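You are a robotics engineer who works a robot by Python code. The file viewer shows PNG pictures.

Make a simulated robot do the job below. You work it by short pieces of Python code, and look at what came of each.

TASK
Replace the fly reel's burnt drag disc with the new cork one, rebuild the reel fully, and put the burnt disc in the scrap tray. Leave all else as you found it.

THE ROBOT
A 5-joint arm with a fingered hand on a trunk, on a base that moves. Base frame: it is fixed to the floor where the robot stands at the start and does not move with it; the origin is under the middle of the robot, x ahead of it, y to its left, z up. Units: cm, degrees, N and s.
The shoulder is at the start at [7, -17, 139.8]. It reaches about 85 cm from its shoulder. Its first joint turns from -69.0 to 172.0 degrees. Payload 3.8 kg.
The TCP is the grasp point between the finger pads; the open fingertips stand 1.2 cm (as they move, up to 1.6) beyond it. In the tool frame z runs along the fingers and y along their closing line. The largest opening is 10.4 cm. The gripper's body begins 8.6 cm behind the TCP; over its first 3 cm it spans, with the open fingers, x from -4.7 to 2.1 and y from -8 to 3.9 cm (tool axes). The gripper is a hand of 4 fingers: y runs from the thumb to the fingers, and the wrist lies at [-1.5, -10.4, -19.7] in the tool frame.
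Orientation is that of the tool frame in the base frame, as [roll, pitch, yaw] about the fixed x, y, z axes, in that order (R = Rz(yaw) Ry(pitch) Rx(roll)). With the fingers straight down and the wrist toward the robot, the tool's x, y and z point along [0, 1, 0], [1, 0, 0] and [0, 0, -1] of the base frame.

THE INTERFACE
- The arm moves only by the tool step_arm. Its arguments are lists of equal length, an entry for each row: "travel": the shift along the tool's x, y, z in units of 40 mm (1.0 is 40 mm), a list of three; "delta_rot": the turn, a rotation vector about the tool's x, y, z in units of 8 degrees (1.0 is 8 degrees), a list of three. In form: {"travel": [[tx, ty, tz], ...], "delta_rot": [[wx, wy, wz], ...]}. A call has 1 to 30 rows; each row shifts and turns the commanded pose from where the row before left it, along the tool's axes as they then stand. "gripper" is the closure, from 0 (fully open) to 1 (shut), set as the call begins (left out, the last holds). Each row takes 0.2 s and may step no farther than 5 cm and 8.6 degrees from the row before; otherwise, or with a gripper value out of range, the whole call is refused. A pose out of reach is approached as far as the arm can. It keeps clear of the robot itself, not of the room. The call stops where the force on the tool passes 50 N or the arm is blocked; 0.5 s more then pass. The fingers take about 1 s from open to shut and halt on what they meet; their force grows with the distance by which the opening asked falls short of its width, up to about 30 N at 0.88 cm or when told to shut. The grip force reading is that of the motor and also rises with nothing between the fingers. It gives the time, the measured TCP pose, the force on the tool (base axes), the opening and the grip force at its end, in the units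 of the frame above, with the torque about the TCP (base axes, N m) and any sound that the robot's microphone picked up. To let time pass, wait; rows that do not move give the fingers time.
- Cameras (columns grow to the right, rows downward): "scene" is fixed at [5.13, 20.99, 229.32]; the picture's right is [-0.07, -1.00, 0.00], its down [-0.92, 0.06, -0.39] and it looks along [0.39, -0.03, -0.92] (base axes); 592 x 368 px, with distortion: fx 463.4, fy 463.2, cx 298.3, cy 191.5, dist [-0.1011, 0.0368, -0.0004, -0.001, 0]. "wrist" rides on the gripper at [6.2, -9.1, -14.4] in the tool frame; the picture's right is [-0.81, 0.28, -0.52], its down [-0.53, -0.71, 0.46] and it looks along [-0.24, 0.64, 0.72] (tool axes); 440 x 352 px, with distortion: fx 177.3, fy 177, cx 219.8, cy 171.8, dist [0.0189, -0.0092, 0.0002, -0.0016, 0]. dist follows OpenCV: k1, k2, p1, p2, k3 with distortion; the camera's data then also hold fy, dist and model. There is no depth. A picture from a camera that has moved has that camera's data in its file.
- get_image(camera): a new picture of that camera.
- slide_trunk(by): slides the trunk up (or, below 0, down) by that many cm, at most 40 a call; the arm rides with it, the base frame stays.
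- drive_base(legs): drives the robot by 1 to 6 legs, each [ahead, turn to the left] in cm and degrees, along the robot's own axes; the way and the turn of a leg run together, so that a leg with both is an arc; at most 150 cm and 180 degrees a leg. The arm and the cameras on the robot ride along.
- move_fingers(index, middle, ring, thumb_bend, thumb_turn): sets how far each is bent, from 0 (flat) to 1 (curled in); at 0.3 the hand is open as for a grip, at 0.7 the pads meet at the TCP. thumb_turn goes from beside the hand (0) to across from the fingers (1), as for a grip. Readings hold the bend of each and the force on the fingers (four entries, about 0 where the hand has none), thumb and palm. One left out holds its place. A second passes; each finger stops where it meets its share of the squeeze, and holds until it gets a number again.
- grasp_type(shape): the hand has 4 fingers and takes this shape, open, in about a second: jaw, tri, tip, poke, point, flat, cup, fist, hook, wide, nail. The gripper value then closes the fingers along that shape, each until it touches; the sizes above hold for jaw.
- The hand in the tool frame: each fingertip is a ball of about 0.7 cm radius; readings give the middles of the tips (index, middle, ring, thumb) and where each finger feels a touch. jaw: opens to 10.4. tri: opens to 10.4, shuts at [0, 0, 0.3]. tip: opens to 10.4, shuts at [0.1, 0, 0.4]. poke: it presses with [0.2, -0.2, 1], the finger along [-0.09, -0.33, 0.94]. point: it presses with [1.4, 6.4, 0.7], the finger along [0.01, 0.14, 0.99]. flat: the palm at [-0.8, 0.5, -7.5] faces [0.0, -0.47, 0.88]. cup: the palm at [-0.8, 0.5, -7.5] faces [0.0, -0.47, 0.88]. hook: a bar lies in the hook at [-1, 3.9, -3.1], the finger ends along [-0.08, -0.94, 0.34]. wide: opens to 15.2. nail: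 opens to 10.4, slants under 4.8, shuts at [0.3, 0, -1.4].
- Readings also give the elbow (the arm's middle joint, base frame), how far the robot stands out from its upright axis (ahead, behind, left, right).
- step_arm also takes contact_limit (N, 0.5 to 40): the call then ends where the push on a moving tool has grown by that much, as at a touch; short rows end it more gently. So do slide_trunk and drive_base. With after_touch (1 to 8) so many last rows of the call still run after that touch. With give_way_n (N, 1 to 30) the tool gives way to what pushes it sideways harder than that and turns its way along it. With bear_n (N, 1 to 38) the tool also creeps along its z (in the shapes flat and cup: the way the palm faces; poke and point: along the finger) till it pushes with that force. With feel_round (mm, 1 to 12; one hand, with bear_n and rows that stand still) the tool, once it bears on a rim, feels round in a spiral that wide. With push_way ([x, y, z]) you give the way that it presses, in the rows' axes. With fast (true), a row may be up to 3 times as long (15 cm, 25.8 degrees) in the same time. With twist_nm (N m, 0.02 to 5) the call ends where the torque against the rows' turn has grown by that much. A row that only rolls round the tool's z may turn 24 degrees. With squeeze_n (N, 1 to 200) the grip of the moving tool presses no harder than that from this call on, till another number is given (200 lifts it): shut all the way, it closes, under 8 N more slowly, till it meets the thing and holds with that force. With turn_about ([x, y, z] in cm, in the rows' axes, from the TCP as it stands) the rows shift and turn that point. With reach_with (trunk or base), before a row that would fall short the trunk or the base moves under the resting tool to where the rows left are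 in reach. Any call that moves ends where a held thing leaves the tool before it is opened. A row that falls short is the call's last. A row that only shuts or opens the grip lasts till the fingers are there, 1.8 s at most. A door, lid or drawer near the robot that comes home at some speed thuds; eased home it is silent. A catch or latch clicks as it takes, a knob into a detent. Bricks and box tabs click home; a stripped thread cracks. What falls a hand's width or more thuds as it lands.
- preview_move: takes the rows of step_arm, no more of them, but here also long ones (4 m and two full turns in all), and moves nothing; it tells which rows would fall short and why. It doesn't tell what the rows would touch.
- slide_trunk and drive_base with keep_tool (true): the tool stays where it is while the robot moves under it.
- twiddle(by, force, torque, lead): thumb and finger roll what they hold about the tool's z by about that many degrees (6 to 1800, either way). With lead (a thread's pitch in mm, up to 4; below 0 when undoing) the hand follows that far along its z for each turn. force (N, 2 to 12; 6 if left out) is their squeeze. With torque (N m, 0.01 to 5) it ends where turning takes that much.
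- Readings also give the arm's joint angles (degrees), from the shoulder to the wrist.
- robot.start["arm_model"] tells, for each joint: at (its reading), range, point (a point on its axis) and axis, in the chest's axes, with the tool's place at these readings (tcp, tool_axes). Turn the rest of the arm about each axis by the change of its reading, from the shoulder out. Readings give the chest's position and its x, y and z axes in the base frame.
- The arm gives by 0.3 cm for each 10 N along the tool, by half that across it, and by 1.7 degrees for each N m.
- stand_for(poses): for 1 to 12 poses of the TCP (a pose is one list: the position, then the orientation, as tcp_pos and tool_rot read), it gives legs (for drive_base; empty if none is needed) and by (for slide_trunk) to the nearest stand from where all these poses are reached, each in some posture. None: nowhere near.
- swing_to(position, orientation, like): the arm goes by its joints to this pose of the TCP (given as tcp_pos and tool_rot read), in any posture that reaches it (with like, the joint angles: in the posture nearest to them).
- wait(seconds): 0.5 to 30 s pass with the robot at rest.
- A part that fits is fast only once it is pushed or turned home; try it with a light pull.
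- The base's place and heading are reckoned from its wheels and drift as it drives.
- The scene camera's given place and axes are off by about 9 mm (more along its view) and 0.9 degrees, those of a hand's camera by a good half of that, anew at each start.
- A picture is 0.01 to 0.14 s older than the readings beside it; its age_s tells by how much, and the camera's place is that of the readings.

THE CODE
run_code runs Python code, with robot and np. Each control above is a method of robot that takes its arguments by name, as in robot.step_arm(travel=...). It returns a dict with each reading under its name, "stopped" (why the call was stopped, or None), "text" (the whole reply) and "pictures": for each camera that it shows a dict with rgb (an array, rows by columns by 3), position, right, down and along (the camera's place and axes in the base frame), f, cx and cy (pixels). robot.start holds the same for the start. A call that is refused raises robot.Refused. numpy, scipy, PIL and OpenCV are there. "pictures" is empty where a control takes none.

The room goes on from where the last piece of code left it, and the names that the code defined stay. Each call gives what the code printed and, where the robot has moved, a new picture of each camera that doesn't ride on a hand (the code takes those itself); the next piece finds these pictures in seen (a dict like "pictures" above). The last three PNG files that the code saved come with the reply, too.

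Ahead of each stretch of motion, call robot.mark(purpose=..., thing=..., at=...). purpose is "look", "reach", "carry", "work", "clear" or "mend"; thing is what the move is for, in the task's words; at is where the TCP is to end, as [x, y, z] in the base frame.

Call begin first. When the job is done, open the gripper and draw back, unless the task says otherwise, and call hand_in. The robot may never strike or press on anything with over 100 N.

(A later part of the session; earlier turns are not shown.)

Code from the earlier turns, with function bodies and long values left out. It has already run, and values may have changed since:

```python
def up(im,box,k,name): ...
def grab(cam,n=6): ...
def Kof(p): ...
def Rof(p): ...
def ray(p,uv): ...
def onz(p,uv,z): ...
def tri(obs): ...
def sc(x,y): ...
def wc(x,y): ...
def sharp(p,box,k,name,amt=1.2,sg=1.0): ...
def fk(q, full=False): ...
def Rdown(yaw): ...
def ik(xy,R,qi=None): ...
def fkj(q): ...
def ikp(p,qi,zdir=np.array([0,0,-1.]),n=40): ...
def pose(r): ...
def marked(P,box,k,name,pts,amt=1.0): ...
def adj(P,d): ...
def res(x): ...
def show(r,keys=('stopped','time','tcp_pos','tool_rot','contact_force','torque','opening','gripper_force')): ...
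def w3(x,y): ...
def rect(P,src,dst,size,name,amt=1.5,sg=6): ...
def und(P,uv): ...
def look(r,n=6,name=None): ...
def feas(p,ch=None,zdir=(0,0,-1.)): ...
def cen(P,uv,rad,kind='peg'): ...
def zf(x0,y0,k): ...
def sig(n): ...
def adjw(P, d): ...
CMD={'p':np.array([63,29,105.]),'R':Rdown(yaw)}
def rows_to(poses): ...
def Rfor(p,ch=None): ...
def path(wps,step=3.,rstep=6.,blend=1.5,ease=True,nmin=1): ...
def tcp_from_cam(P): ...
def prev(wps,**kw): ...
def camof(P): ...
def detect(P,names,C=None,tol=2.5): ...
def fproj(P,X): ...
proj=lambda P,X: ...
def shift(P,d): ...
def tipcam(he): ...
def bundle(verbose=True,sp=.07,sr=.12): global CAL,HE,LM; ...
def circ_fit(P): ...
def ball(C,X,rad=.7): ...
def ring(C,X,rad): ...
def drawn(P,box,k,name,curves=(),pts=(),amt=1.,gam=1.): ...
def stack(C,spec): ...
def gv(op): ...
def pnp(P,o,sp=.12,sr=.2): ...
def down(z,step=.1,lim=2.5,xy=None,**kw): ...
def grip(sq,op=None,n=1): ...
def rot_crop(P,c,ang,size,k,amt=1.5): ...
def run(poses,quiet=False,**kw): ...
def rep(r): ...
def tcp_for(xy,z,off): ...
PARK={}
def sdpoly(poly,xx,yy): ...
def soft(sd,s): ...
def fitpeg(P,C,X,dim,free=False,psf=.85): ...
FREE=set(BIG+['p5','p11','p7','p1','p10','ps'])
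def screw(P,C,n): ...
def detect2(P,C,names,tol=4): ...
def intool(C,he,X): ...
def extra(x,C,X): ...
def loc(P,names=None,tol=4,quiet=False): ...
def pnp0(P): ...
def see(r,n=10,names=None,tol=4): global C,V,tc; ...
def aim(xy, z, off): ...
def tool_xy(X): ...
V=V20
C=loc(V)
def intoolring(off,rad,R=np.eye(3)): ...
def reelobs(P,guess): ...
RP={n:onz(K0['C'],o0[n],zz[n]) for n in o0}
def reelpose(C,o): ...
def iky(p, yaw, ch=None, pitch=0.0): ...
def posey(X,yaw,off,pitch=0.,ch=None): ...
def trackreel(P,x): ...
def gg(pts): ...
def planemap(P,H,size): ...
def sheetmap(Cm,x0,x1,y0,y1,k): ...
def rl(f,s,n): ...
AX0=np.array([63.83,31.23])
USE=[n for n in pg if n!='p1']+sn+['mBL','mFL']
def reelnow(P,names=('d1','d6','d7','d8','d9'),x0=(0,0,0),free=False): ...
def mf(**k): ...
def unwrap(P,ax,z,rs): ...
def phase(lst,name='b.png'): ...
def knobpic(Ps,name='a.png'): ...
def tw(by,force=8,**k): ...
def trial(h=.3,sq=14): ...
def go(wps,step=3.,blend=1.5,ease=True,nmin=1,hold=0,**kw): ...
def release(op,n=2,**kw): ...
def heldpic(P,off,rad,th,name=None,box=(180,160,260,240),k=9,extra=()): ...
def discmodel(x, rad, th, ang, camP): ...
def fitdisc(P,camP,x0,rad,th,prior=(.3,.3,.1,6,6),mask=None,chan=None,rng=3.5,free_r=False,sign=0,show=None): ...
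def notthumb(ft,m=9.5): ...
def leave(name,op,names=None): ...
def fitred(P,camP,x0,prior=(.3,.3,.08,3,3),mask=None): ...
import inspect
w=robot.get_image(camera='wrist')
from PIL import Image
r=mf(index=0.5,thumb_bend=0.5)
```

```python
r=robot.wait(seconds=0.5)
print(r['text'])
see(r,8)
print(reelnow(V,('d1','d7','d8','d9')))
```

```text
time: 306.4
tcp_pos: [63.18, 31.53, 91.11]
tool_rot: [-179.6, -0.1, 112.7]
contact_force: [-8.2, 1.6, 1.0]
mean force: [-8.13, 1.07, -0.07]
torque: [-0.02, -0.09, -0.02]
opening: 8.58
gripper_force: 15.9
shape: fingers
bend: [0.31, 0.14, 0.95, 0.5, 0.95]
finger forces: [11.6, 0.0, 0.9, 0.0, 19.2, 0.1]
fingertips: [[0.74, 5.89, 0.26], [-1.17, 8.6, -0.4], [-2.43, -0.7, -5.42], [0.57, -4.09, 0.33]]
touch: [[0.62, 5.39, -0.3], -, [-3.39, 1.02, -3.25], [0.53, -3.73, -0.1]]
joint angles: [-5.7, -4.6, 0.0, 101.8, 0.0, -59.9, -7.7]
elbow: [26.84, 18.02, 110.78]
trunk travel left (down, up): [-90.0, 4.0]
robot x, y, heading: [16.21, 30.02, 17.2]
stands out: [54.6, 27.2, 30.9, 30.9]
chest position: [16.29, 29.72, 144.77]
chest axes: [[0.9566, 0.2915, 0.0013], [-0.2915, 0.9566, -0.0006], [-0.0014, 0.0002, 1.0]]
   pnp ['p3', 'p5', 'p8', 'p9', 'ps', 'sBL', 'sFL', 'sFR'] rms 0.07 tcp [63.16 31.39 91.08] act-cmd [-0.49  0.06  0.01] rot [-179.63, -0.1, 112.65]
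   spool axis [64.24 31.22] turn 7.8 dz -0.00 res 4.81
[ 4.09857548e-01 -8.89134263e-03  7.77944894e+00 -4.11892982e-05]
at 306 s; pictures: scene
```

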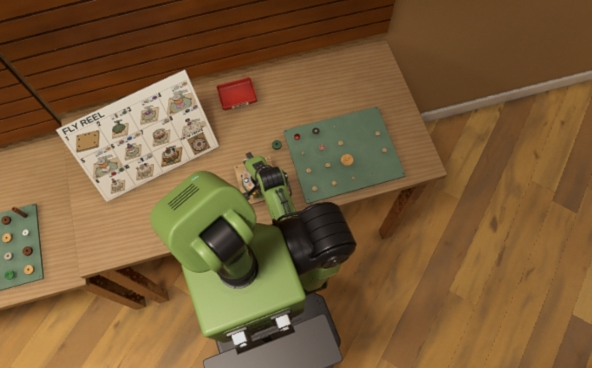

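```python
robot.mark(purpose='carry',thing='fly reel spool',at=[63.1,31.35,92.0])
p=CMD['p']+np.array([-0.55,0.03,0])
r=run([(CMD['p']+(p-CMD['p'])*s,Rfor(p)) for s in (0.33,0.66,1,1,1)])
print(r['mean force'],r['fingertips'],r['bend'],r['finger forces'])
see(r,8)
print(reelnow(V,('d1','d7','d8','d9')))
sharp(V,(110,110,290,310),6,'w.png')
```

```text
t 307.4 stop  | tcp [62.98 31.49 91.09] [-179.7, 0.0, 112.8] cmd [63.09 31.36 91.07] 112.6 | F [-2.0, 2.0, -0.3] | open 8.48 gf 11.8 ff [11.3, 0.0, 0.0, 0.0, 12.5, 0.1] ch 144.72
    {'mean force': [-1.68, 1.98, 0.18], 'touch': [[0.62, 5.43, -0.2], None, None, [0.27, -3.73, -0.28]]}
[-1.68, 1.98, 0.18] [[0.73, 5.83, 0.15], [-1.17, 8.6, -0.4], [-2.43, -0.7, -5.42], [0.38, -4.12, 0.39]] [0.32, 0.14, 0.95, 0.5, 0.96] [11.3, 0.0, 0.0, 0.0, 12.5, 0.1]
   pnp ['p3', 'p5', 'p8', 'p9', 'ps', 'sBL', 'sFL', 'sFR'] rms 0.07 tcp [62.91 31.5  91.11] act-cmd [-0.18  0.15  0.04] rot [-179.73, -0.21, 112.76]
   spool axis [64.17 31.09] turn 12.6 dz -0.00 res 8.18
[ 3.39424408e-01 -1.39809481e-01  1.25599476e+01 -4.55315395e-05]
at 307 s; pictures: scene, w.png
```

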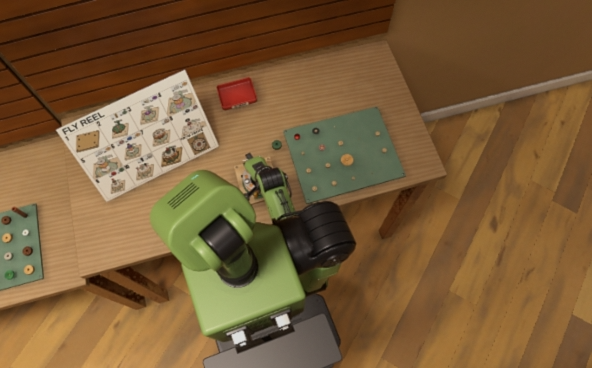

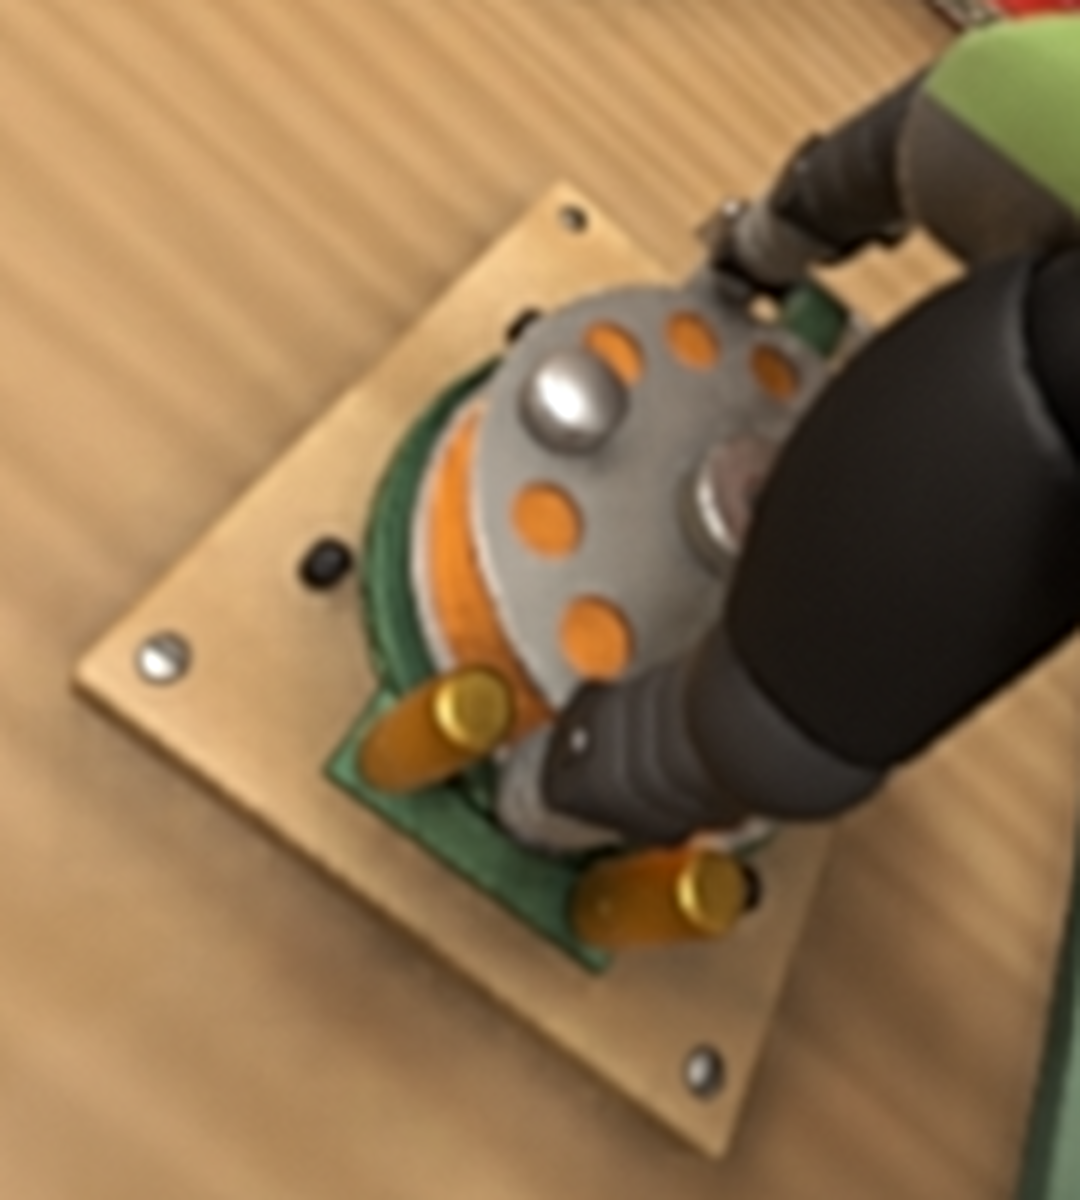

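```python
print({k:np.round(v,2) for k,v in RP.items()})
f=reelnow; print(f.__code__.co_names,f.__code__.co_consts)
x=reelnow(V,('d1','d7','d8','d9'),x0=(0.3,-0.1,12))
x=reelnow(V,('d7','d8','d9'),x0=(0.3,-0.1,12))
x=reelnow(V,('d1','d8','d9'),x0=(0.3,-0.1,12))
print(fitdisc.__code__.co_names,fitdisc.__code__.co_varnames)
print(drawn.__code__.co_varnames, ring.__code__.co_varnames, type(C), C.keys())
```

```text
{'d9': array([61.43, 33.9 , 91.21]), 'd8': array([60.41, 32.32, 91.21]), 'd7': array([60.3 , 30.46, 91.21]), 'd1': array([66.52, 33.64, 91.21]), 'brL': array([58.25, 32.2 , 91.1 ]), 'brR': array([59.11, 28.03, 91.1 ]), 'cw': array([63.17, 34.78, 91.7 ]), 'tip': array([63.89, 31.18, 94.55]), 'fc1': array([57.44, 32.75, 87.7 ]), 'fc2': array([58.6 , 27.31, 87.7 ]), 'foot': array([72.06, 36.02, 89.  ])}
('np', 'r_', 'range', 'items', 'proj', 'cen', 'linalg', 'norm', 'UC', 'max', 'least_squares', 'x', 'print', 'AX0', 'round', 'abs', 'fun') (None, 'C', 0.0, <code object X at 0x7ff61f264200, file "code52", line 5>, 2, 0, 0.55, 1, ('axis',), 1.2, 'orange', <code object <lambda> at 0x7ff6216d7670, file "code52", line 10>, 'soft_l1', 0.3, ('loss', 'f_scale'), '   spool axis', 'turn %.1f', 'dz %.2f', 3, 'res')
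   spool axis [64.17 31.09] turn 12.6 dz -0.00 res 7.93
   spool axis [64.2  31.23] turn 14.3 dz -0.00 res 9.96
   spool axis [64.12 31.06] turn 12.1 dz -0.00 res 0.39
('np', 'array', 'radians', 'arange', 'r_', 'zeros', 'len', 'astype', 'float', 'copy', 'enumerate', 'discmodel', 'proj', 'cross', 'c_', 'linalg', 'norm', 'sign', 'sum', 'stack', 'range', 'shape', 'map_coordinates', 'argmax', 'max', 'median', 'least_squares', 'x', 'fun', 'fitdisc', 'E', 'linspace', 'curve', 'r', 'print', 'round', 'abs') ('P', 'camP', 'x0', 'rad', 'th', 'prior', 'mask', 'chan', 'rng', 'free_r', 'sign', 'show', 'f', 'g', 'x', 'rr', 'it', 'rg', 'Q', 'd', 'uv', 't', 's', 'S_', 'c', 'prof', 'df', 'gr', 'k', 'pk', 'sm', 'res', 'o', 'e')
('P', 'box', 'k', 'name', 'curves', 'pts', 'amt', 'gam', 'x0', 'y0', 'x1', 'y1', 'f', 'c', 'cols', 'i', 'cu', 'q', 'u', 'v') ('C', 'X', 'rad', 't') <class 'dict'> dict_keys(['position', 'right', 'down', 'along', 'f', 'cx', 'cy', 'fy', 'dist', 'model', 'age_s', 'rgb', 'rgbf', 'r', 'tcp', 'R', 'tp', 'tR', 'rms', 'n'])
at 307 s; pictures: none, as the robot has not moved
```

```python
p=CMD['p']-0.72*CMD['R'][:,0]
robot.mark(purpose='reach',thing='fly reel spool',at=list(p))
r=mf(index=0.26,thumb_bend=0.42)
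p0=CMD['p'].copy()
r=run([(p0+(p-p0)*s,Rfor(p0+(p-p0)*s)) for s in (0.25,0.5,0.75,1)],contact_limit=3)
see(r,8)
x=reelnow(V,('d1','d8','d9'),x0=(0.3,-0.1,12))
print(tool_xy(np.r_[np.array(AX0)[:2]+x[:2],91.21]), r['fingertips'])
sharp(V,(110,110,290,310),6,'w.png')
```

```text
t 308.7 stop  | tcp [62.98 31.44 91.09] [-179.8, -0.2, 112.7] cmd [63.09 31.36 91.07] 112.6 | F [-0.2, -0.5, 0.2] | open 9.25 gf 0.4 ff [0.2, 0.0, 0.1, 0.1, 0.5, 0.0] ch 144.72
    {'mean force': [-0.62, 0.44, 0.0], 'touch': [None, None, None, [-0.01, -3.91, 0.1]]}
   bend [0.29, 0.14, 0.95, 0.44, 0.97] tips [[0.63, 6.18, 0.11], [-1.17, 8.6, -0.4], [-2.43, -0.7, -5.42], [0.23, -4.61, 0.34]] T [0.0, 0.04, 0.0]
t 309.9 stop stopped in row 4: the force on the tool changed by as much as was aske | tcp [63.03 31.1  91.17] [-179.8, -0.1, 112.2] cmd [63.18 31.16 91.07] 111.4 | F [0.9, 0.1, 1.1] | open 9.96 gf 0.1 ff [0.0, 0.0, 0.6, 0.1, 0.0, 0.1] ch 144.71
    {'touch': [None, None, [-3.26, 1.21, -3.04], None]}
   pnp ['p3', 'p5', 'p8', 'p9', 'ps', 'sBL', 'sFL', 'sFR'] rms 0.08 tcp [63.11 31.12 91.18] act-cmd [-0.06 -0.04  0.11] rot [-179.89, -0.18, 112.22]
   spool axis [64.01 31.11] turn 11.9 dz 0.00 res 0.47
[-0.35  0.82 -0.03] [[0.73, 6.33, 0.08], [-1.17, 8.6, -0.4], [-2.43, -0.7, -5.42], [0.21, -5.07, 0.26]]
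at 310 s; pictures: scene, w.png
```

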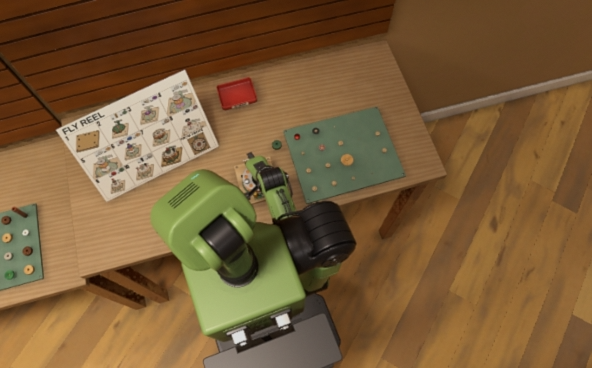

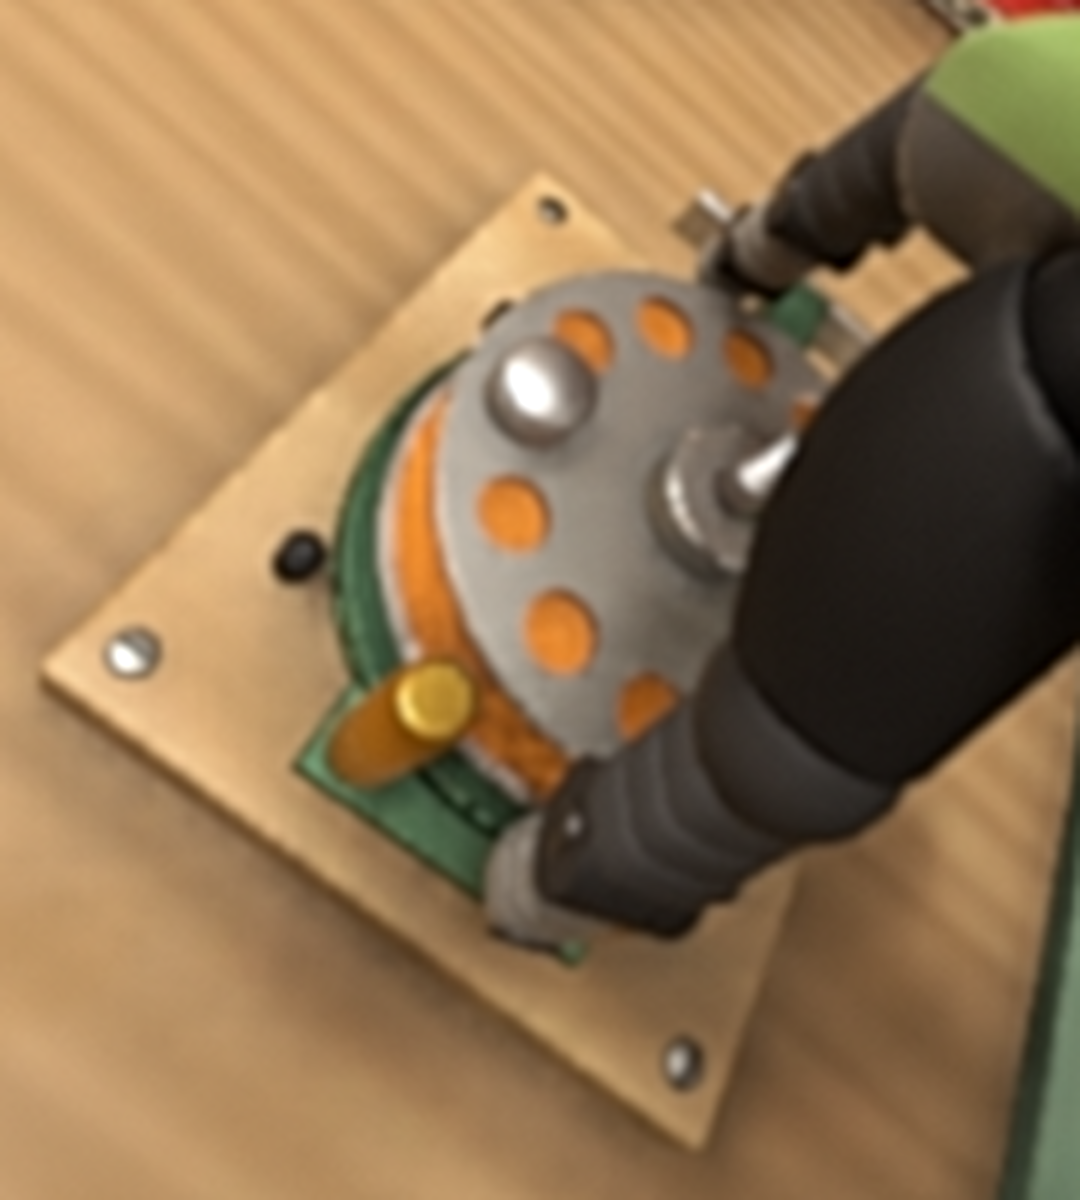

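```python
r=mf(index=0.5,thumb_bend=0.485,ring=1.0)
r=run([(CMD['p'],CMD['R'])]*2); print(r['mean force'],r['fingertips'],r['finger forces'])
if np.linalg.norm(r['mean force'])<3.5 and r['finger forces'][4]>5:
    robot.mark(purpose='carry',thing='fly reel spool',at=list(CMD['p']+[0,0,0.9]))
    p0=CMD['p'].copy()
    r=run([(p0+[0,0,z],CMD['R']) for z in (0.15,0.35,0.6,0.9,0.9,0.9)],contact_limit=5)
    print(r.get('mean force'),r['fingertips'],r['finger forces'])
see(r,8)
sharp(V,(110,110,290,310),6,'w.png')
```

```text
t 311.2 stop  | tcp [63.09 30.98 91.05] [-179.8, 0.0, 112.2] cmd [63.18 31.16 91.07] 111.4 | F [-1.9, 0.8, 0.7] | open 9.24 gf 2.2 ff [1.1, 0.0, 0.8, 0.1, 2.8, 0.0] ch 144.62
    {'mean force': [-0.94, 0.4, 0.74], 'touch': [[0.58, 5.65, -0.19], None, [-3.21, 1.19, -3.12], [0.05, -3.95, 0.02]]}
   bend [0.26, 0.14, 0.99, 0.38, 0.97] tips [[0.73, 6.33, 0.08], [-1.17, 8.6, -0.4], [-2.56, -0.74, -6.07], [0.17, -4.41, 0.3]] T [-0.02, -0.02, -0.03]
t 311.6 stop  | tcp [63.09 30.99 91.04] [-179.8, 0.0, 112.2] cmd [63.18 31.16 91.07] 111.4 | F [-1.0, 0.5, 0.8] | open 9.24 gf 2.4 ff [1.2, 0.0, 0.7, 0.0, 2.9, 0.1] ch 144.62
    {'mean force': [-1.38, 0.54, 0.7], 'touch': [[0.6, 5.64, -0.23], None, [-3.27, 1.32, -3.1], [0.12, -3.92, 0.07]]}
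[-1.38, 0.54, 0.7] [[0.73, 6.33, 0.08], [-1.17, 8.6, -0.4], [-2.56, -0.74, -6.07], [0.17, -4.41, 0.3]] [1.2, 0.0, 0.7, 0.0, 2.9, 0.1]
   pnp ['p3', 'p5', 'p8', 'p9', 'ps', 'sBL', 'sFL', 'sFR'] rms 0.05 tcp [63.05 31.08 91.15] act-cmd [-0.13 -0.09  0.08] rot [-179.88, -0.12, 112.21]
at 312 s; pictures: scene, w.png
```

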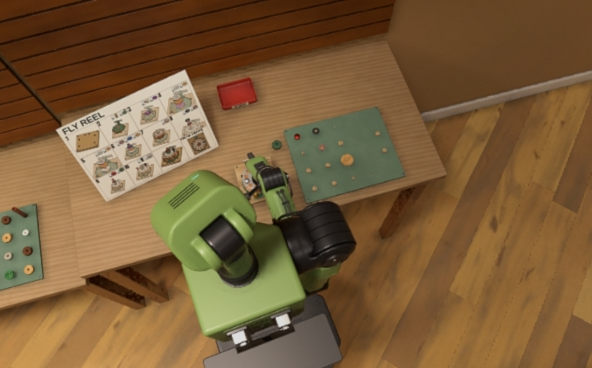

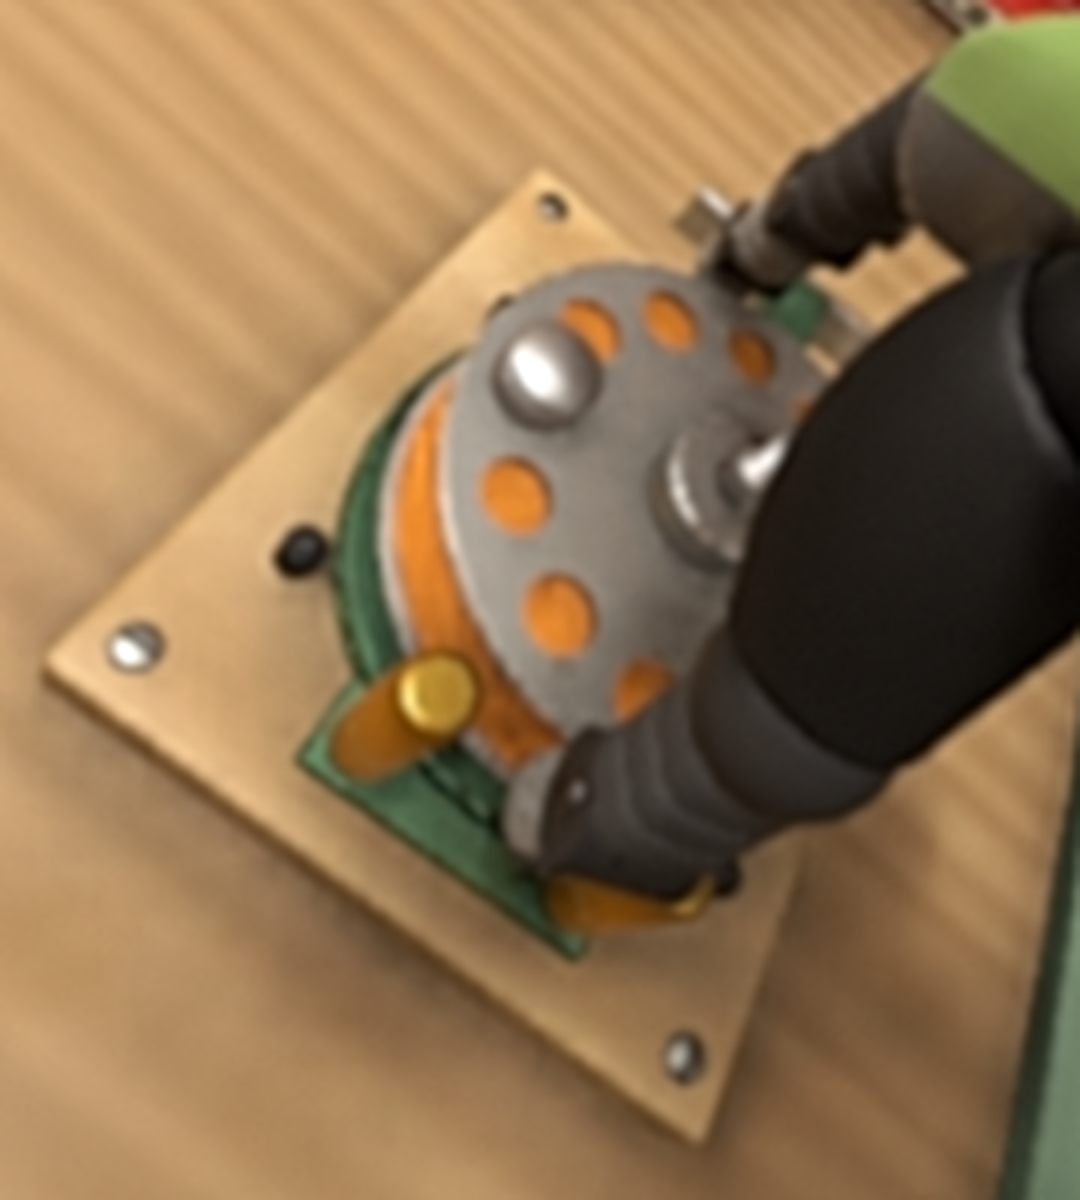

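```python
r=mf(index=0.5,thumb_bend=0.485)
r=run([(CMD['p'],CMD['R'])]*2); print(r['mean force'],r['fingertips'],r['finger forces'],r['bend'])
see(r,8)
sharp(V,(110,110,290,310),6,'w.png')
```

```text
t 313.1 stop  | tcp [62.9  31.07 91.07] [-179.9, -0.3, 111.9] cmd [63.18 31.16 91.07] 111.4 | F [-4.7, -0.2, 1.1] | open 8.89 gf 6.7 ff [3.3, 0.0, 1.6, 0.0, 8.9, 0.0] ch 144.61
    {'mean force': [-3.35, -0.22, 0.62], 'touch': [[0.64, 5.87, -0.2], None, [-3.2, 1.3, -3.09], [0.53, -3.49, -0.08]]}
   bend [0.26, 0.14, 0.99, 0.48, 0.95] tips [[0.58, 6.48, 0.04], [-1.17, 8.6, -0.4], [-2.56, -0.74, -6.07], [0.79, -3.92, 0.43]] T [-0.02, -0.05, 0.02]
t 314.0 stop  | tcp [62.87 31.07 91.08] [-179.8, -0.2, 112.0] cmd [63.18 31.16 91.07] 111.4 | F [-4.7, 0.6, 0.7] | open 8.86 gf 6.7 ff [3.0, 0.0, 1.3, 0.1, 8.1, 0.0] ch 144.61
    {'mean force': [-5.19, -0.28, 0.96], 'touch': [[0.58, 5.91, -0.23], None, [-3.1, 1.3, -3.11], [0.57, -3.42, -0.06]]}
[-5.19, -0.28, 0.96] [[0.58, 6.48, 0.04], [-1.17, 8.6, -0.4], [-2.56, -0.74, -6.07], [0.79, -3.92, 0.43]] [3.0, 0.0, 1.3, 0.1, 8.1, 0.0] [0.26, 0.14, 0.99, 0.49, 0.95]
   pnp ['p3', 'p5', 'p8', 'p9', 'sBL', 'sFL', 'sFR'] rms 0.05 tcp [62.87 31.05 91.16] act-cmd [-0.31 -0.11  0.09] rot [-179.91, -0.3, 111.97]
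at 314 s; pictures: scene, w.png
```

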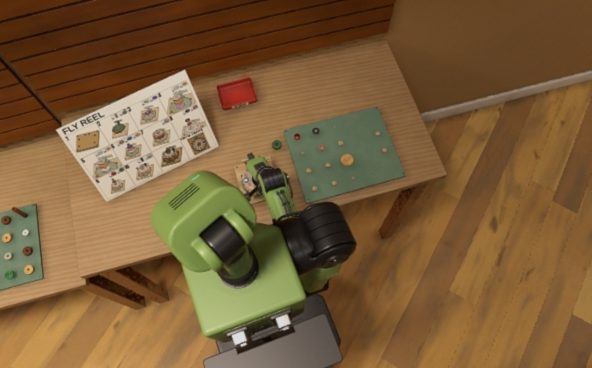

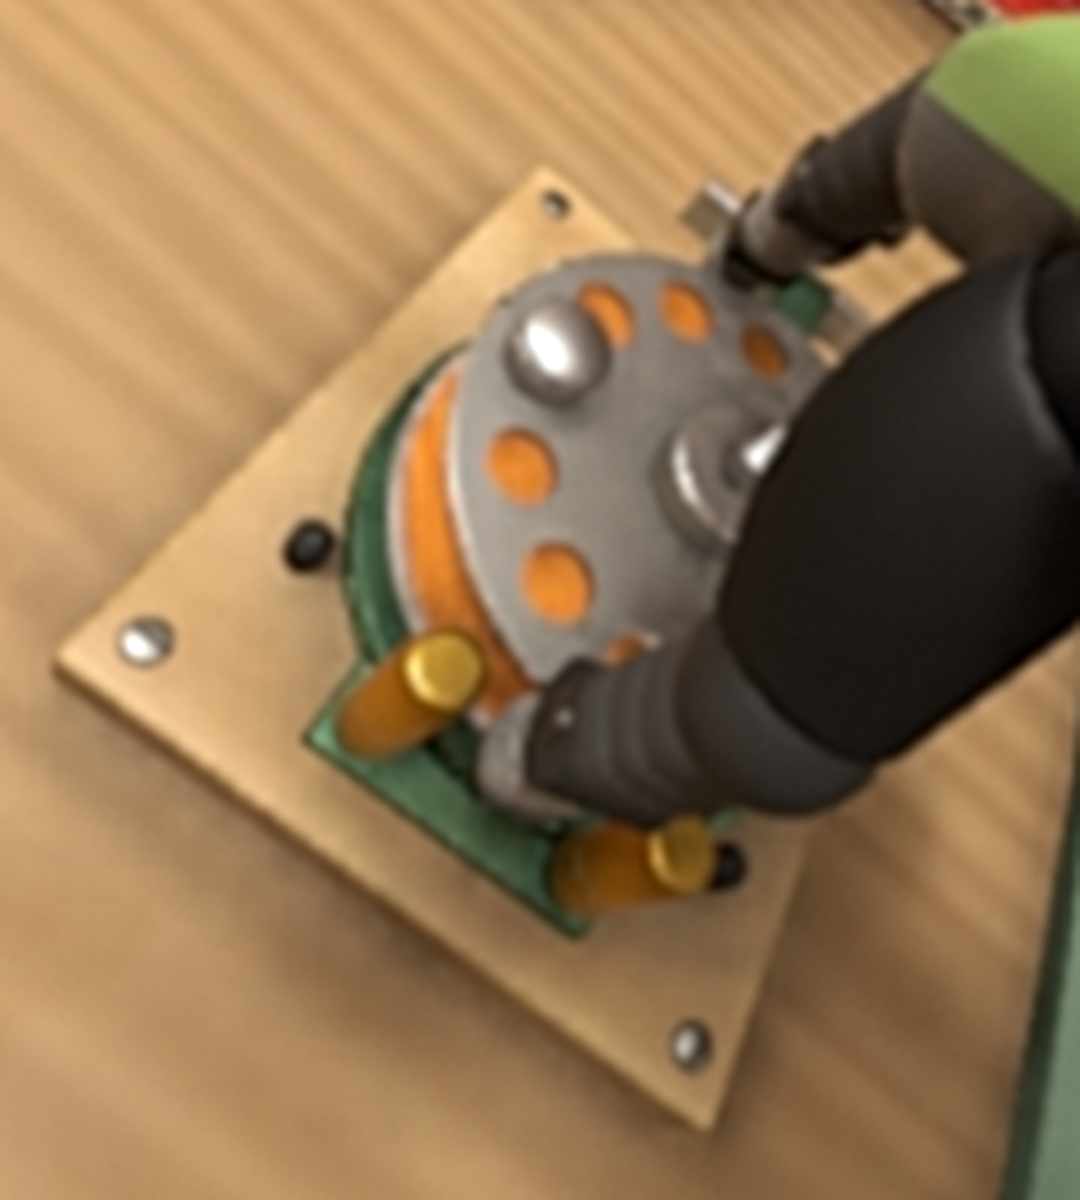

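```python
robot.mark(purpose='carry',thing='fly reel spool',at=[62.7,31.1,92.0])
p0=CMD['p'].copy(); p=p0+np.array([-0.52,-0.08,0])
r=run([(p0+(p-p0)*s,Rfor(p)) for s in (0.33,0.66,1,1,1)])
print(r['mean force'],r['fingertips'],r['bend'],r['finger forces'])
see(r,8)
x=reelnow(V,('d1','d8','d9'),x0=(0.2,-0.1,12),free=True)
sharp(V,(110,110,290,310),6,'w.png')
```

```text
t 315.5 stop  | tcp [62.67 31.2  91.23] [-180.0, 0.1, 112.6] cmd [62.66 31.08 91.07] 112.4 | F [-0.2, 1.8, 0.8] | open 8.91 gf 3.3 ff [2.9, 0.0, 1.0, 0.1, 2.5, 0.0] ch 144.7
    {'mean force': [-2.09, 1.55, 0.82], 'touch': [[0.47, 6.01, -0.02], None, [-3.45, 1.77, -3.04], [0.19, -3.25, -0.22]]}
[-2.09, 1.55, 0.82] [[0.58, 6.48, 0.04], [-1.17, 8.6, -0.4], [-2.56, -0.74, -6.07], [0.39, -3.95, 0.34]] [0.25, 0.14, 0.99, 0.58, 0.97] [2.9, 0.0, 1.0, 0.1, 2.5, 0.0]
   pnp ['p3', 'p5', 'p8', 'p9', 'ps', 'sBL', 'sFL', 'sFR'] rms 0.06 tcp [62.59 31.13 91.17] act-cmd [-0.07  0.05  0.1 ] rot [179.96, 0.1, 112.71]
   spool axis [64.44 31.23] turn 10.0 dz -0.32 res 0.6
at 315 s; pictures: scene, w.png
```

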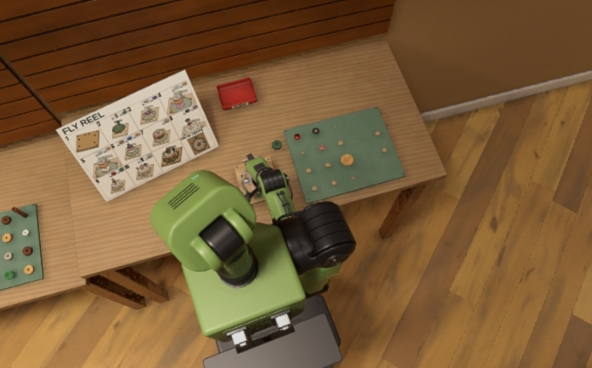

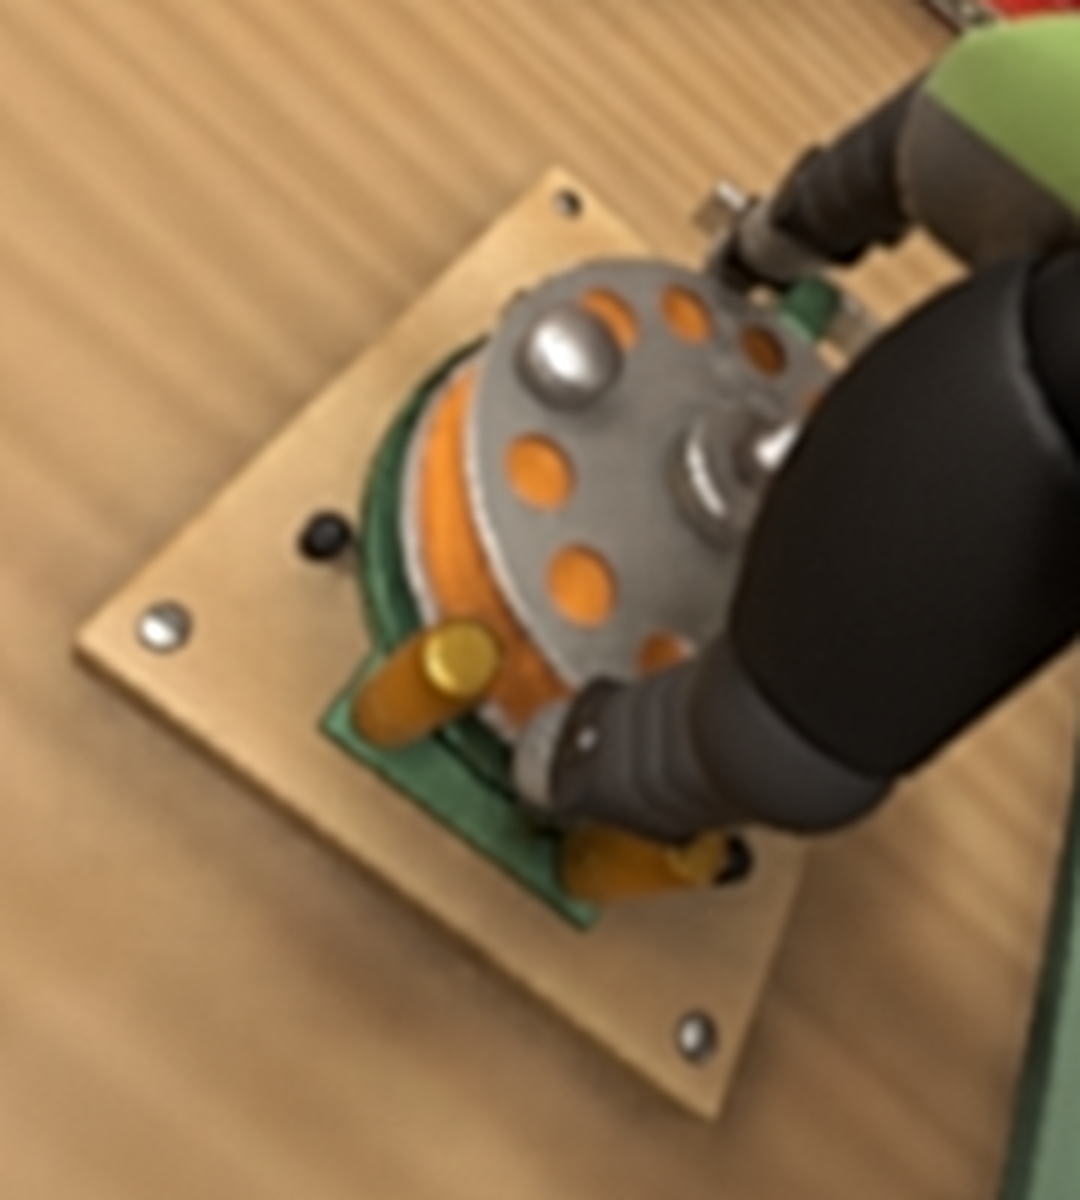

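```python
r=mf(index=0.45)
r=run([(CMD['p'],CMD['R'])]*2); print(r['mean force'],r['fingertips'],r['finger forces'],r['bend'])
see(r,8)
x=reelnow(V,('d1','d8','d9'),x0=(0.2,-0.1,12))
sharp(V,(110,110,290,310),6,'w.png')
```

```text
t 317.5 stop  | tcp [62.57 31.   91.11] [-179.7, 0.2, 112.6] cmd [62.66 31.08 91.07] 112.4 | F [-2.2, 0.9, -0.2] | open 8.85 gf 3.4 ff [3.1, 0.0, 0.3, 0.0, 4.5, 0.0] ch 144.7
    {'mean force': [-0.08, 1.34, 1.23], 'touch': [[0.68, 5.89, -0.19], None, None, [0.33, -3.37, -0.14]]}
   bend [0.27, 0.14, 1.0, 0.55, 0.96] tips [[0.73, 6.42, 0.0], [-1.17, 8.6, -0.4], [-2.6, -0.76, -6.23], [0.58, -3.91, 0.43]] T [-0.03, -0.01, 0.02]
t 318.0 stop  | tcp [62.59 31.   91.11] [-179.7, 0.2, 112.6] cmd [62.66 31.08 91.07] 112.4 | F [-1.9, 1.3, 1.5] | open 8.85 gf 4.0 ff [3.0, 0.0, 0.8, 0.1, 4.6, 0.0] ch 144.7
    {'mean force': [-1.63, 1.74, 0.64], 'touch': [[0.56, 5.93, -0.22], None, [-3.4, 1.57, -3.14], [0.35, -3.37, -0.15]]}
[-1.63, 1.74, 0.64] [[0.73, 6.42, 0.0], [-1.17, 8.6, -0.4], [-2.6, -0.76, -6.23], [0.58, -3.91, 0.43]] [3.0, 0.0, 0.8, 0.1, 4.6, 0.0] [0.27, 0.14, 1.0, 0.34, 0.96]
   pnp ['p5', 'p8', 'p9', 'ps', 'sBL', 'sFL', 'sFR'] rms 0.05 tcp [62.58 31.03 91.14] act-cmd [-0.08 -0.05  0.07] rot [-179.83, 0.09, 112.68]
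   spool axis [64.01 31.08] turn 10.2 dz -0.00 res 0.39
at 318 s; pictures: scene, w.png
```

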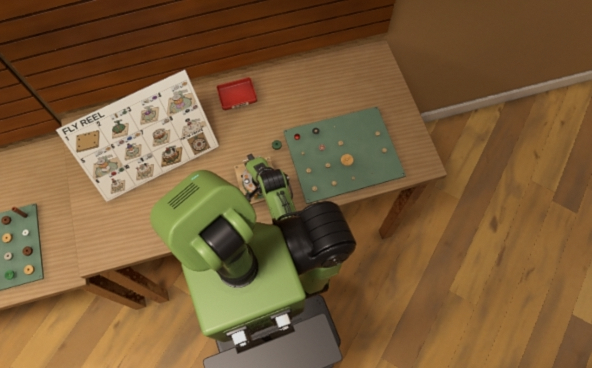

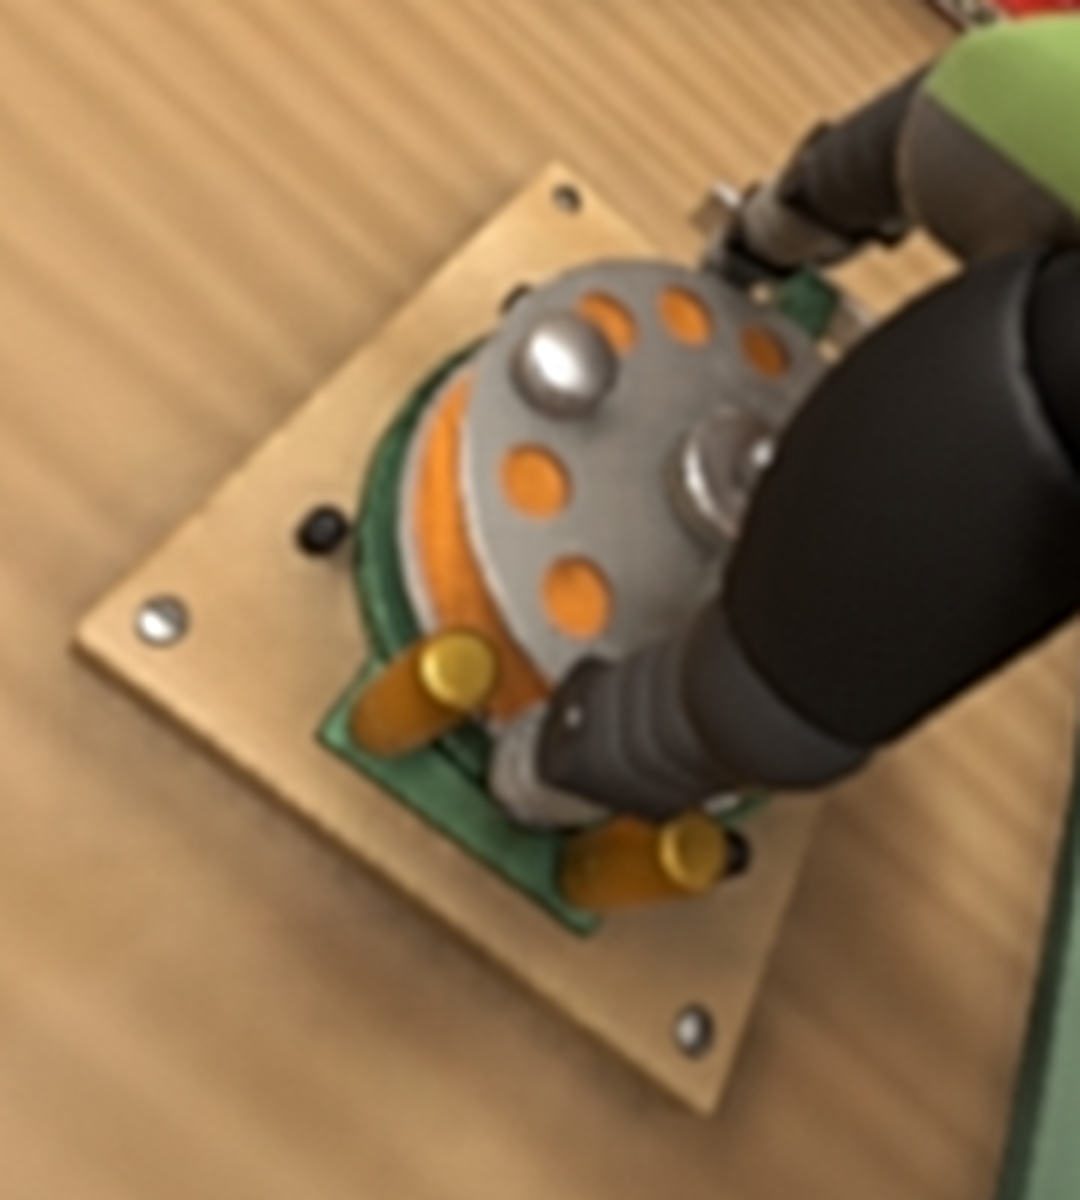

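```python
p0=CMD['p'].copy()
robot.mark(purpose='carry',thing='fly reel spool',at=list(p0+[-0.1,0.05,1.0]))
r=run([(p0+np.array([-0.1,0.05,1.0])*z,CMD['R']) for z in (0.15,0.4,0.7,1,1,1)],squeeze_n=20)
print(r.get('mean force'),r['fingertips'],r['finger forces'],r['bend'])
see(r,8)
sharp(V,(110,110,290,310),6,'w.png')
```

```text
t 319.5 stop stopped in row 6: the held thing left the tool; the commanded pose is  | tcp [62.48 31.03 92.09] [-179.8, 0.1, 112.6] cmd [62.48 31.03 92.09] 112.6 | F [-0.8, 0.0, -0.4] | open 8.09 gf 0.8 ff [0.0, 0.0, 0.1, 0.0, 1.4, 0.0] ch 144.7
    {'mean force': [-2.4, -0.09, 0.07], 'touch': [None, None, None, [0.46, -2.94, 0.49]]}
[-2.4, -0.09, 0.07] [[0.73, 5.89, 0.11], [-1.17, 8.6, -0.4], [-2.6, -0.76, -6.23], [0.63, -3.72, 0.51]] [0.0, 0.0, 0.1, 0.0, 1.4, 0.0] [0.32, 0.14, 1.0, 0.56, 0.96]
   pnp ['p3', 'p5', 'p8', 'p9', 'ps', 'sBL', 'sFL', 'sFR'] rms 0.05 tcp [62.4  31.01 92.12] act-cmd [-0.08 -0.02  0.03] rot [-179.94, -0.01, 112.67]
at 320 s; pictures: scene, w.png
```

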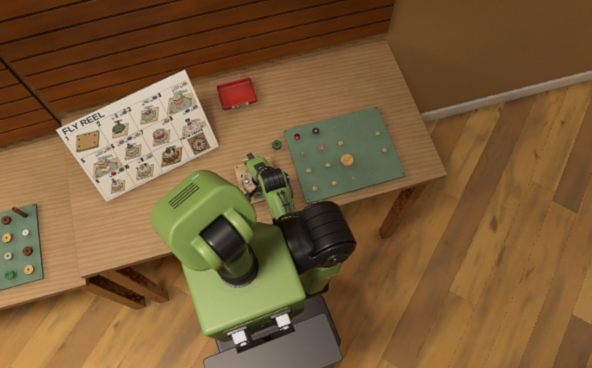

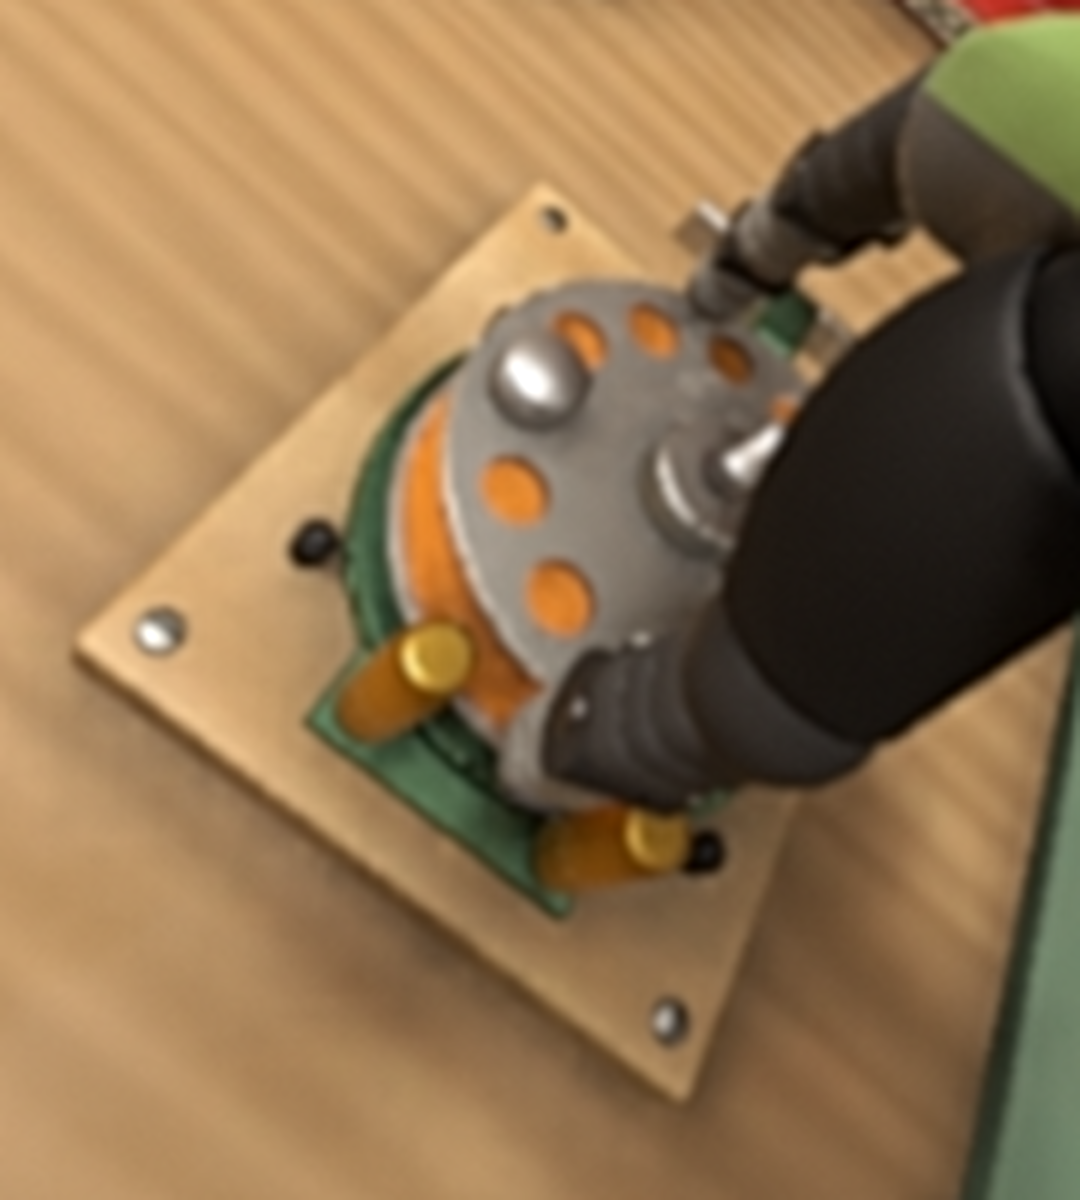

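```python
p0=CMD['p'].copy()
tgt=tcp_for(np.array([63.97,31.12]),96.0,np.array([-0.35,0,0])); 
tgt=np.array(tgt if not isinstance(tgt,tuple) else tgt[0]); print(tgt)
tgt=tgt-np.array([-0.12,0.03,0.05])
robot.mark(purpose='mend',thing='fly reel spool',at=list(tgt))
r=go([p0+[-0.2,-0.05,0.5],p0+[-0.2,-0.05,1.8],tgt],step=1.2,blend=0.6)
r=robot.grasp_type(shape='tip'); print(r['fingertips'],r['opening'],r['bend'])
see(r,8)
x=reelnow(V,('d1','d7','d8','d9'),x0=(0.2,-0.1,10))
sharp(V,(110,110,290,310),6,'w.png')
```

```text
Traceback (most recent call last):
  File "code104", line 2, in <module>
    tgt=tcp_for(np.array([63.97,31.12]),96.0,np.array([-0.35,0,0]));
  File "code29", line 3, in tcp_for
    for _ in range(3): p=np.r_[xy,z]-Rfor(p)@np.r_[off,0]
                                     ~~~~~~~^~~~~~~~~~~~~
ValueError: matmul: Input operand 1 has a mismatch in its core dimension 0, with gufunc signature (n?,k),(k,m?)->(n?,m?) (size 4 is different from 3)
at 320 s; pictures: none, as the robot has not moved
```

```python
p0=CMD['p'].copy()
tgt=tcp_for(np.array([63.97,31.12]),96.0,np.array([-0.35,0])); print(tgt)
tgt=tgt-np.array([-0.12,0.03,0.05])
robot.mark(purpose='mend',thing='fly reel spool',at=list(tgt))
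r=go([p0+[-0.2,-0.05,0.5],p0+[-0.2,-0.05,1.8],tgt],step=1.2,blend=0.6)
r=robot.grasp_type(shape='tip'); print(r['fingertips'],r['opening'],r['bend'])
see(r,8)
x=reelnow(V,('d1','d7','d8','d9'),x0=(0.2,-0.1,10))
sharp(V,(110,110,290,310),6,'w.png')
```

```text
[63.83310318 31.44211684 96.        ]
t 320.9 stop  | tcp [63.96 31.34 96.07] [-179.9, -0.1, 112.8] cmd [63.95 31.41 95.95] 112.9 | F [1.0, -0.3, 0.5] | open 7.89 gf 0.0 ff [0.1, 0.0, 0.0, 0.0, 0.0, 0.0] ch 144.62
[[0.04, 5.95, 0.24], [-0.92, -0.29, -4.4], [-2.52, -0.65, -5.51], [0.02, -5.96, 0.17]] 9.67 [0.31, 0.91, 0.95, 0.33, 0.97]
   pnp ['p3', 'p5', 'p8', 'p9', 'ps', 'sBL', 'sFL', 'sFR'] rms 0.05 tcp [63.95 31.35 96.07] act-cmd [ 0.   -0.06  0.12] rot [179.86, -0.15, 112.82]
   spool axis [63.99 31.23] turn 12.3 dz 0.00 res 0.15
at 323 s; pictures: scene, w.png
```

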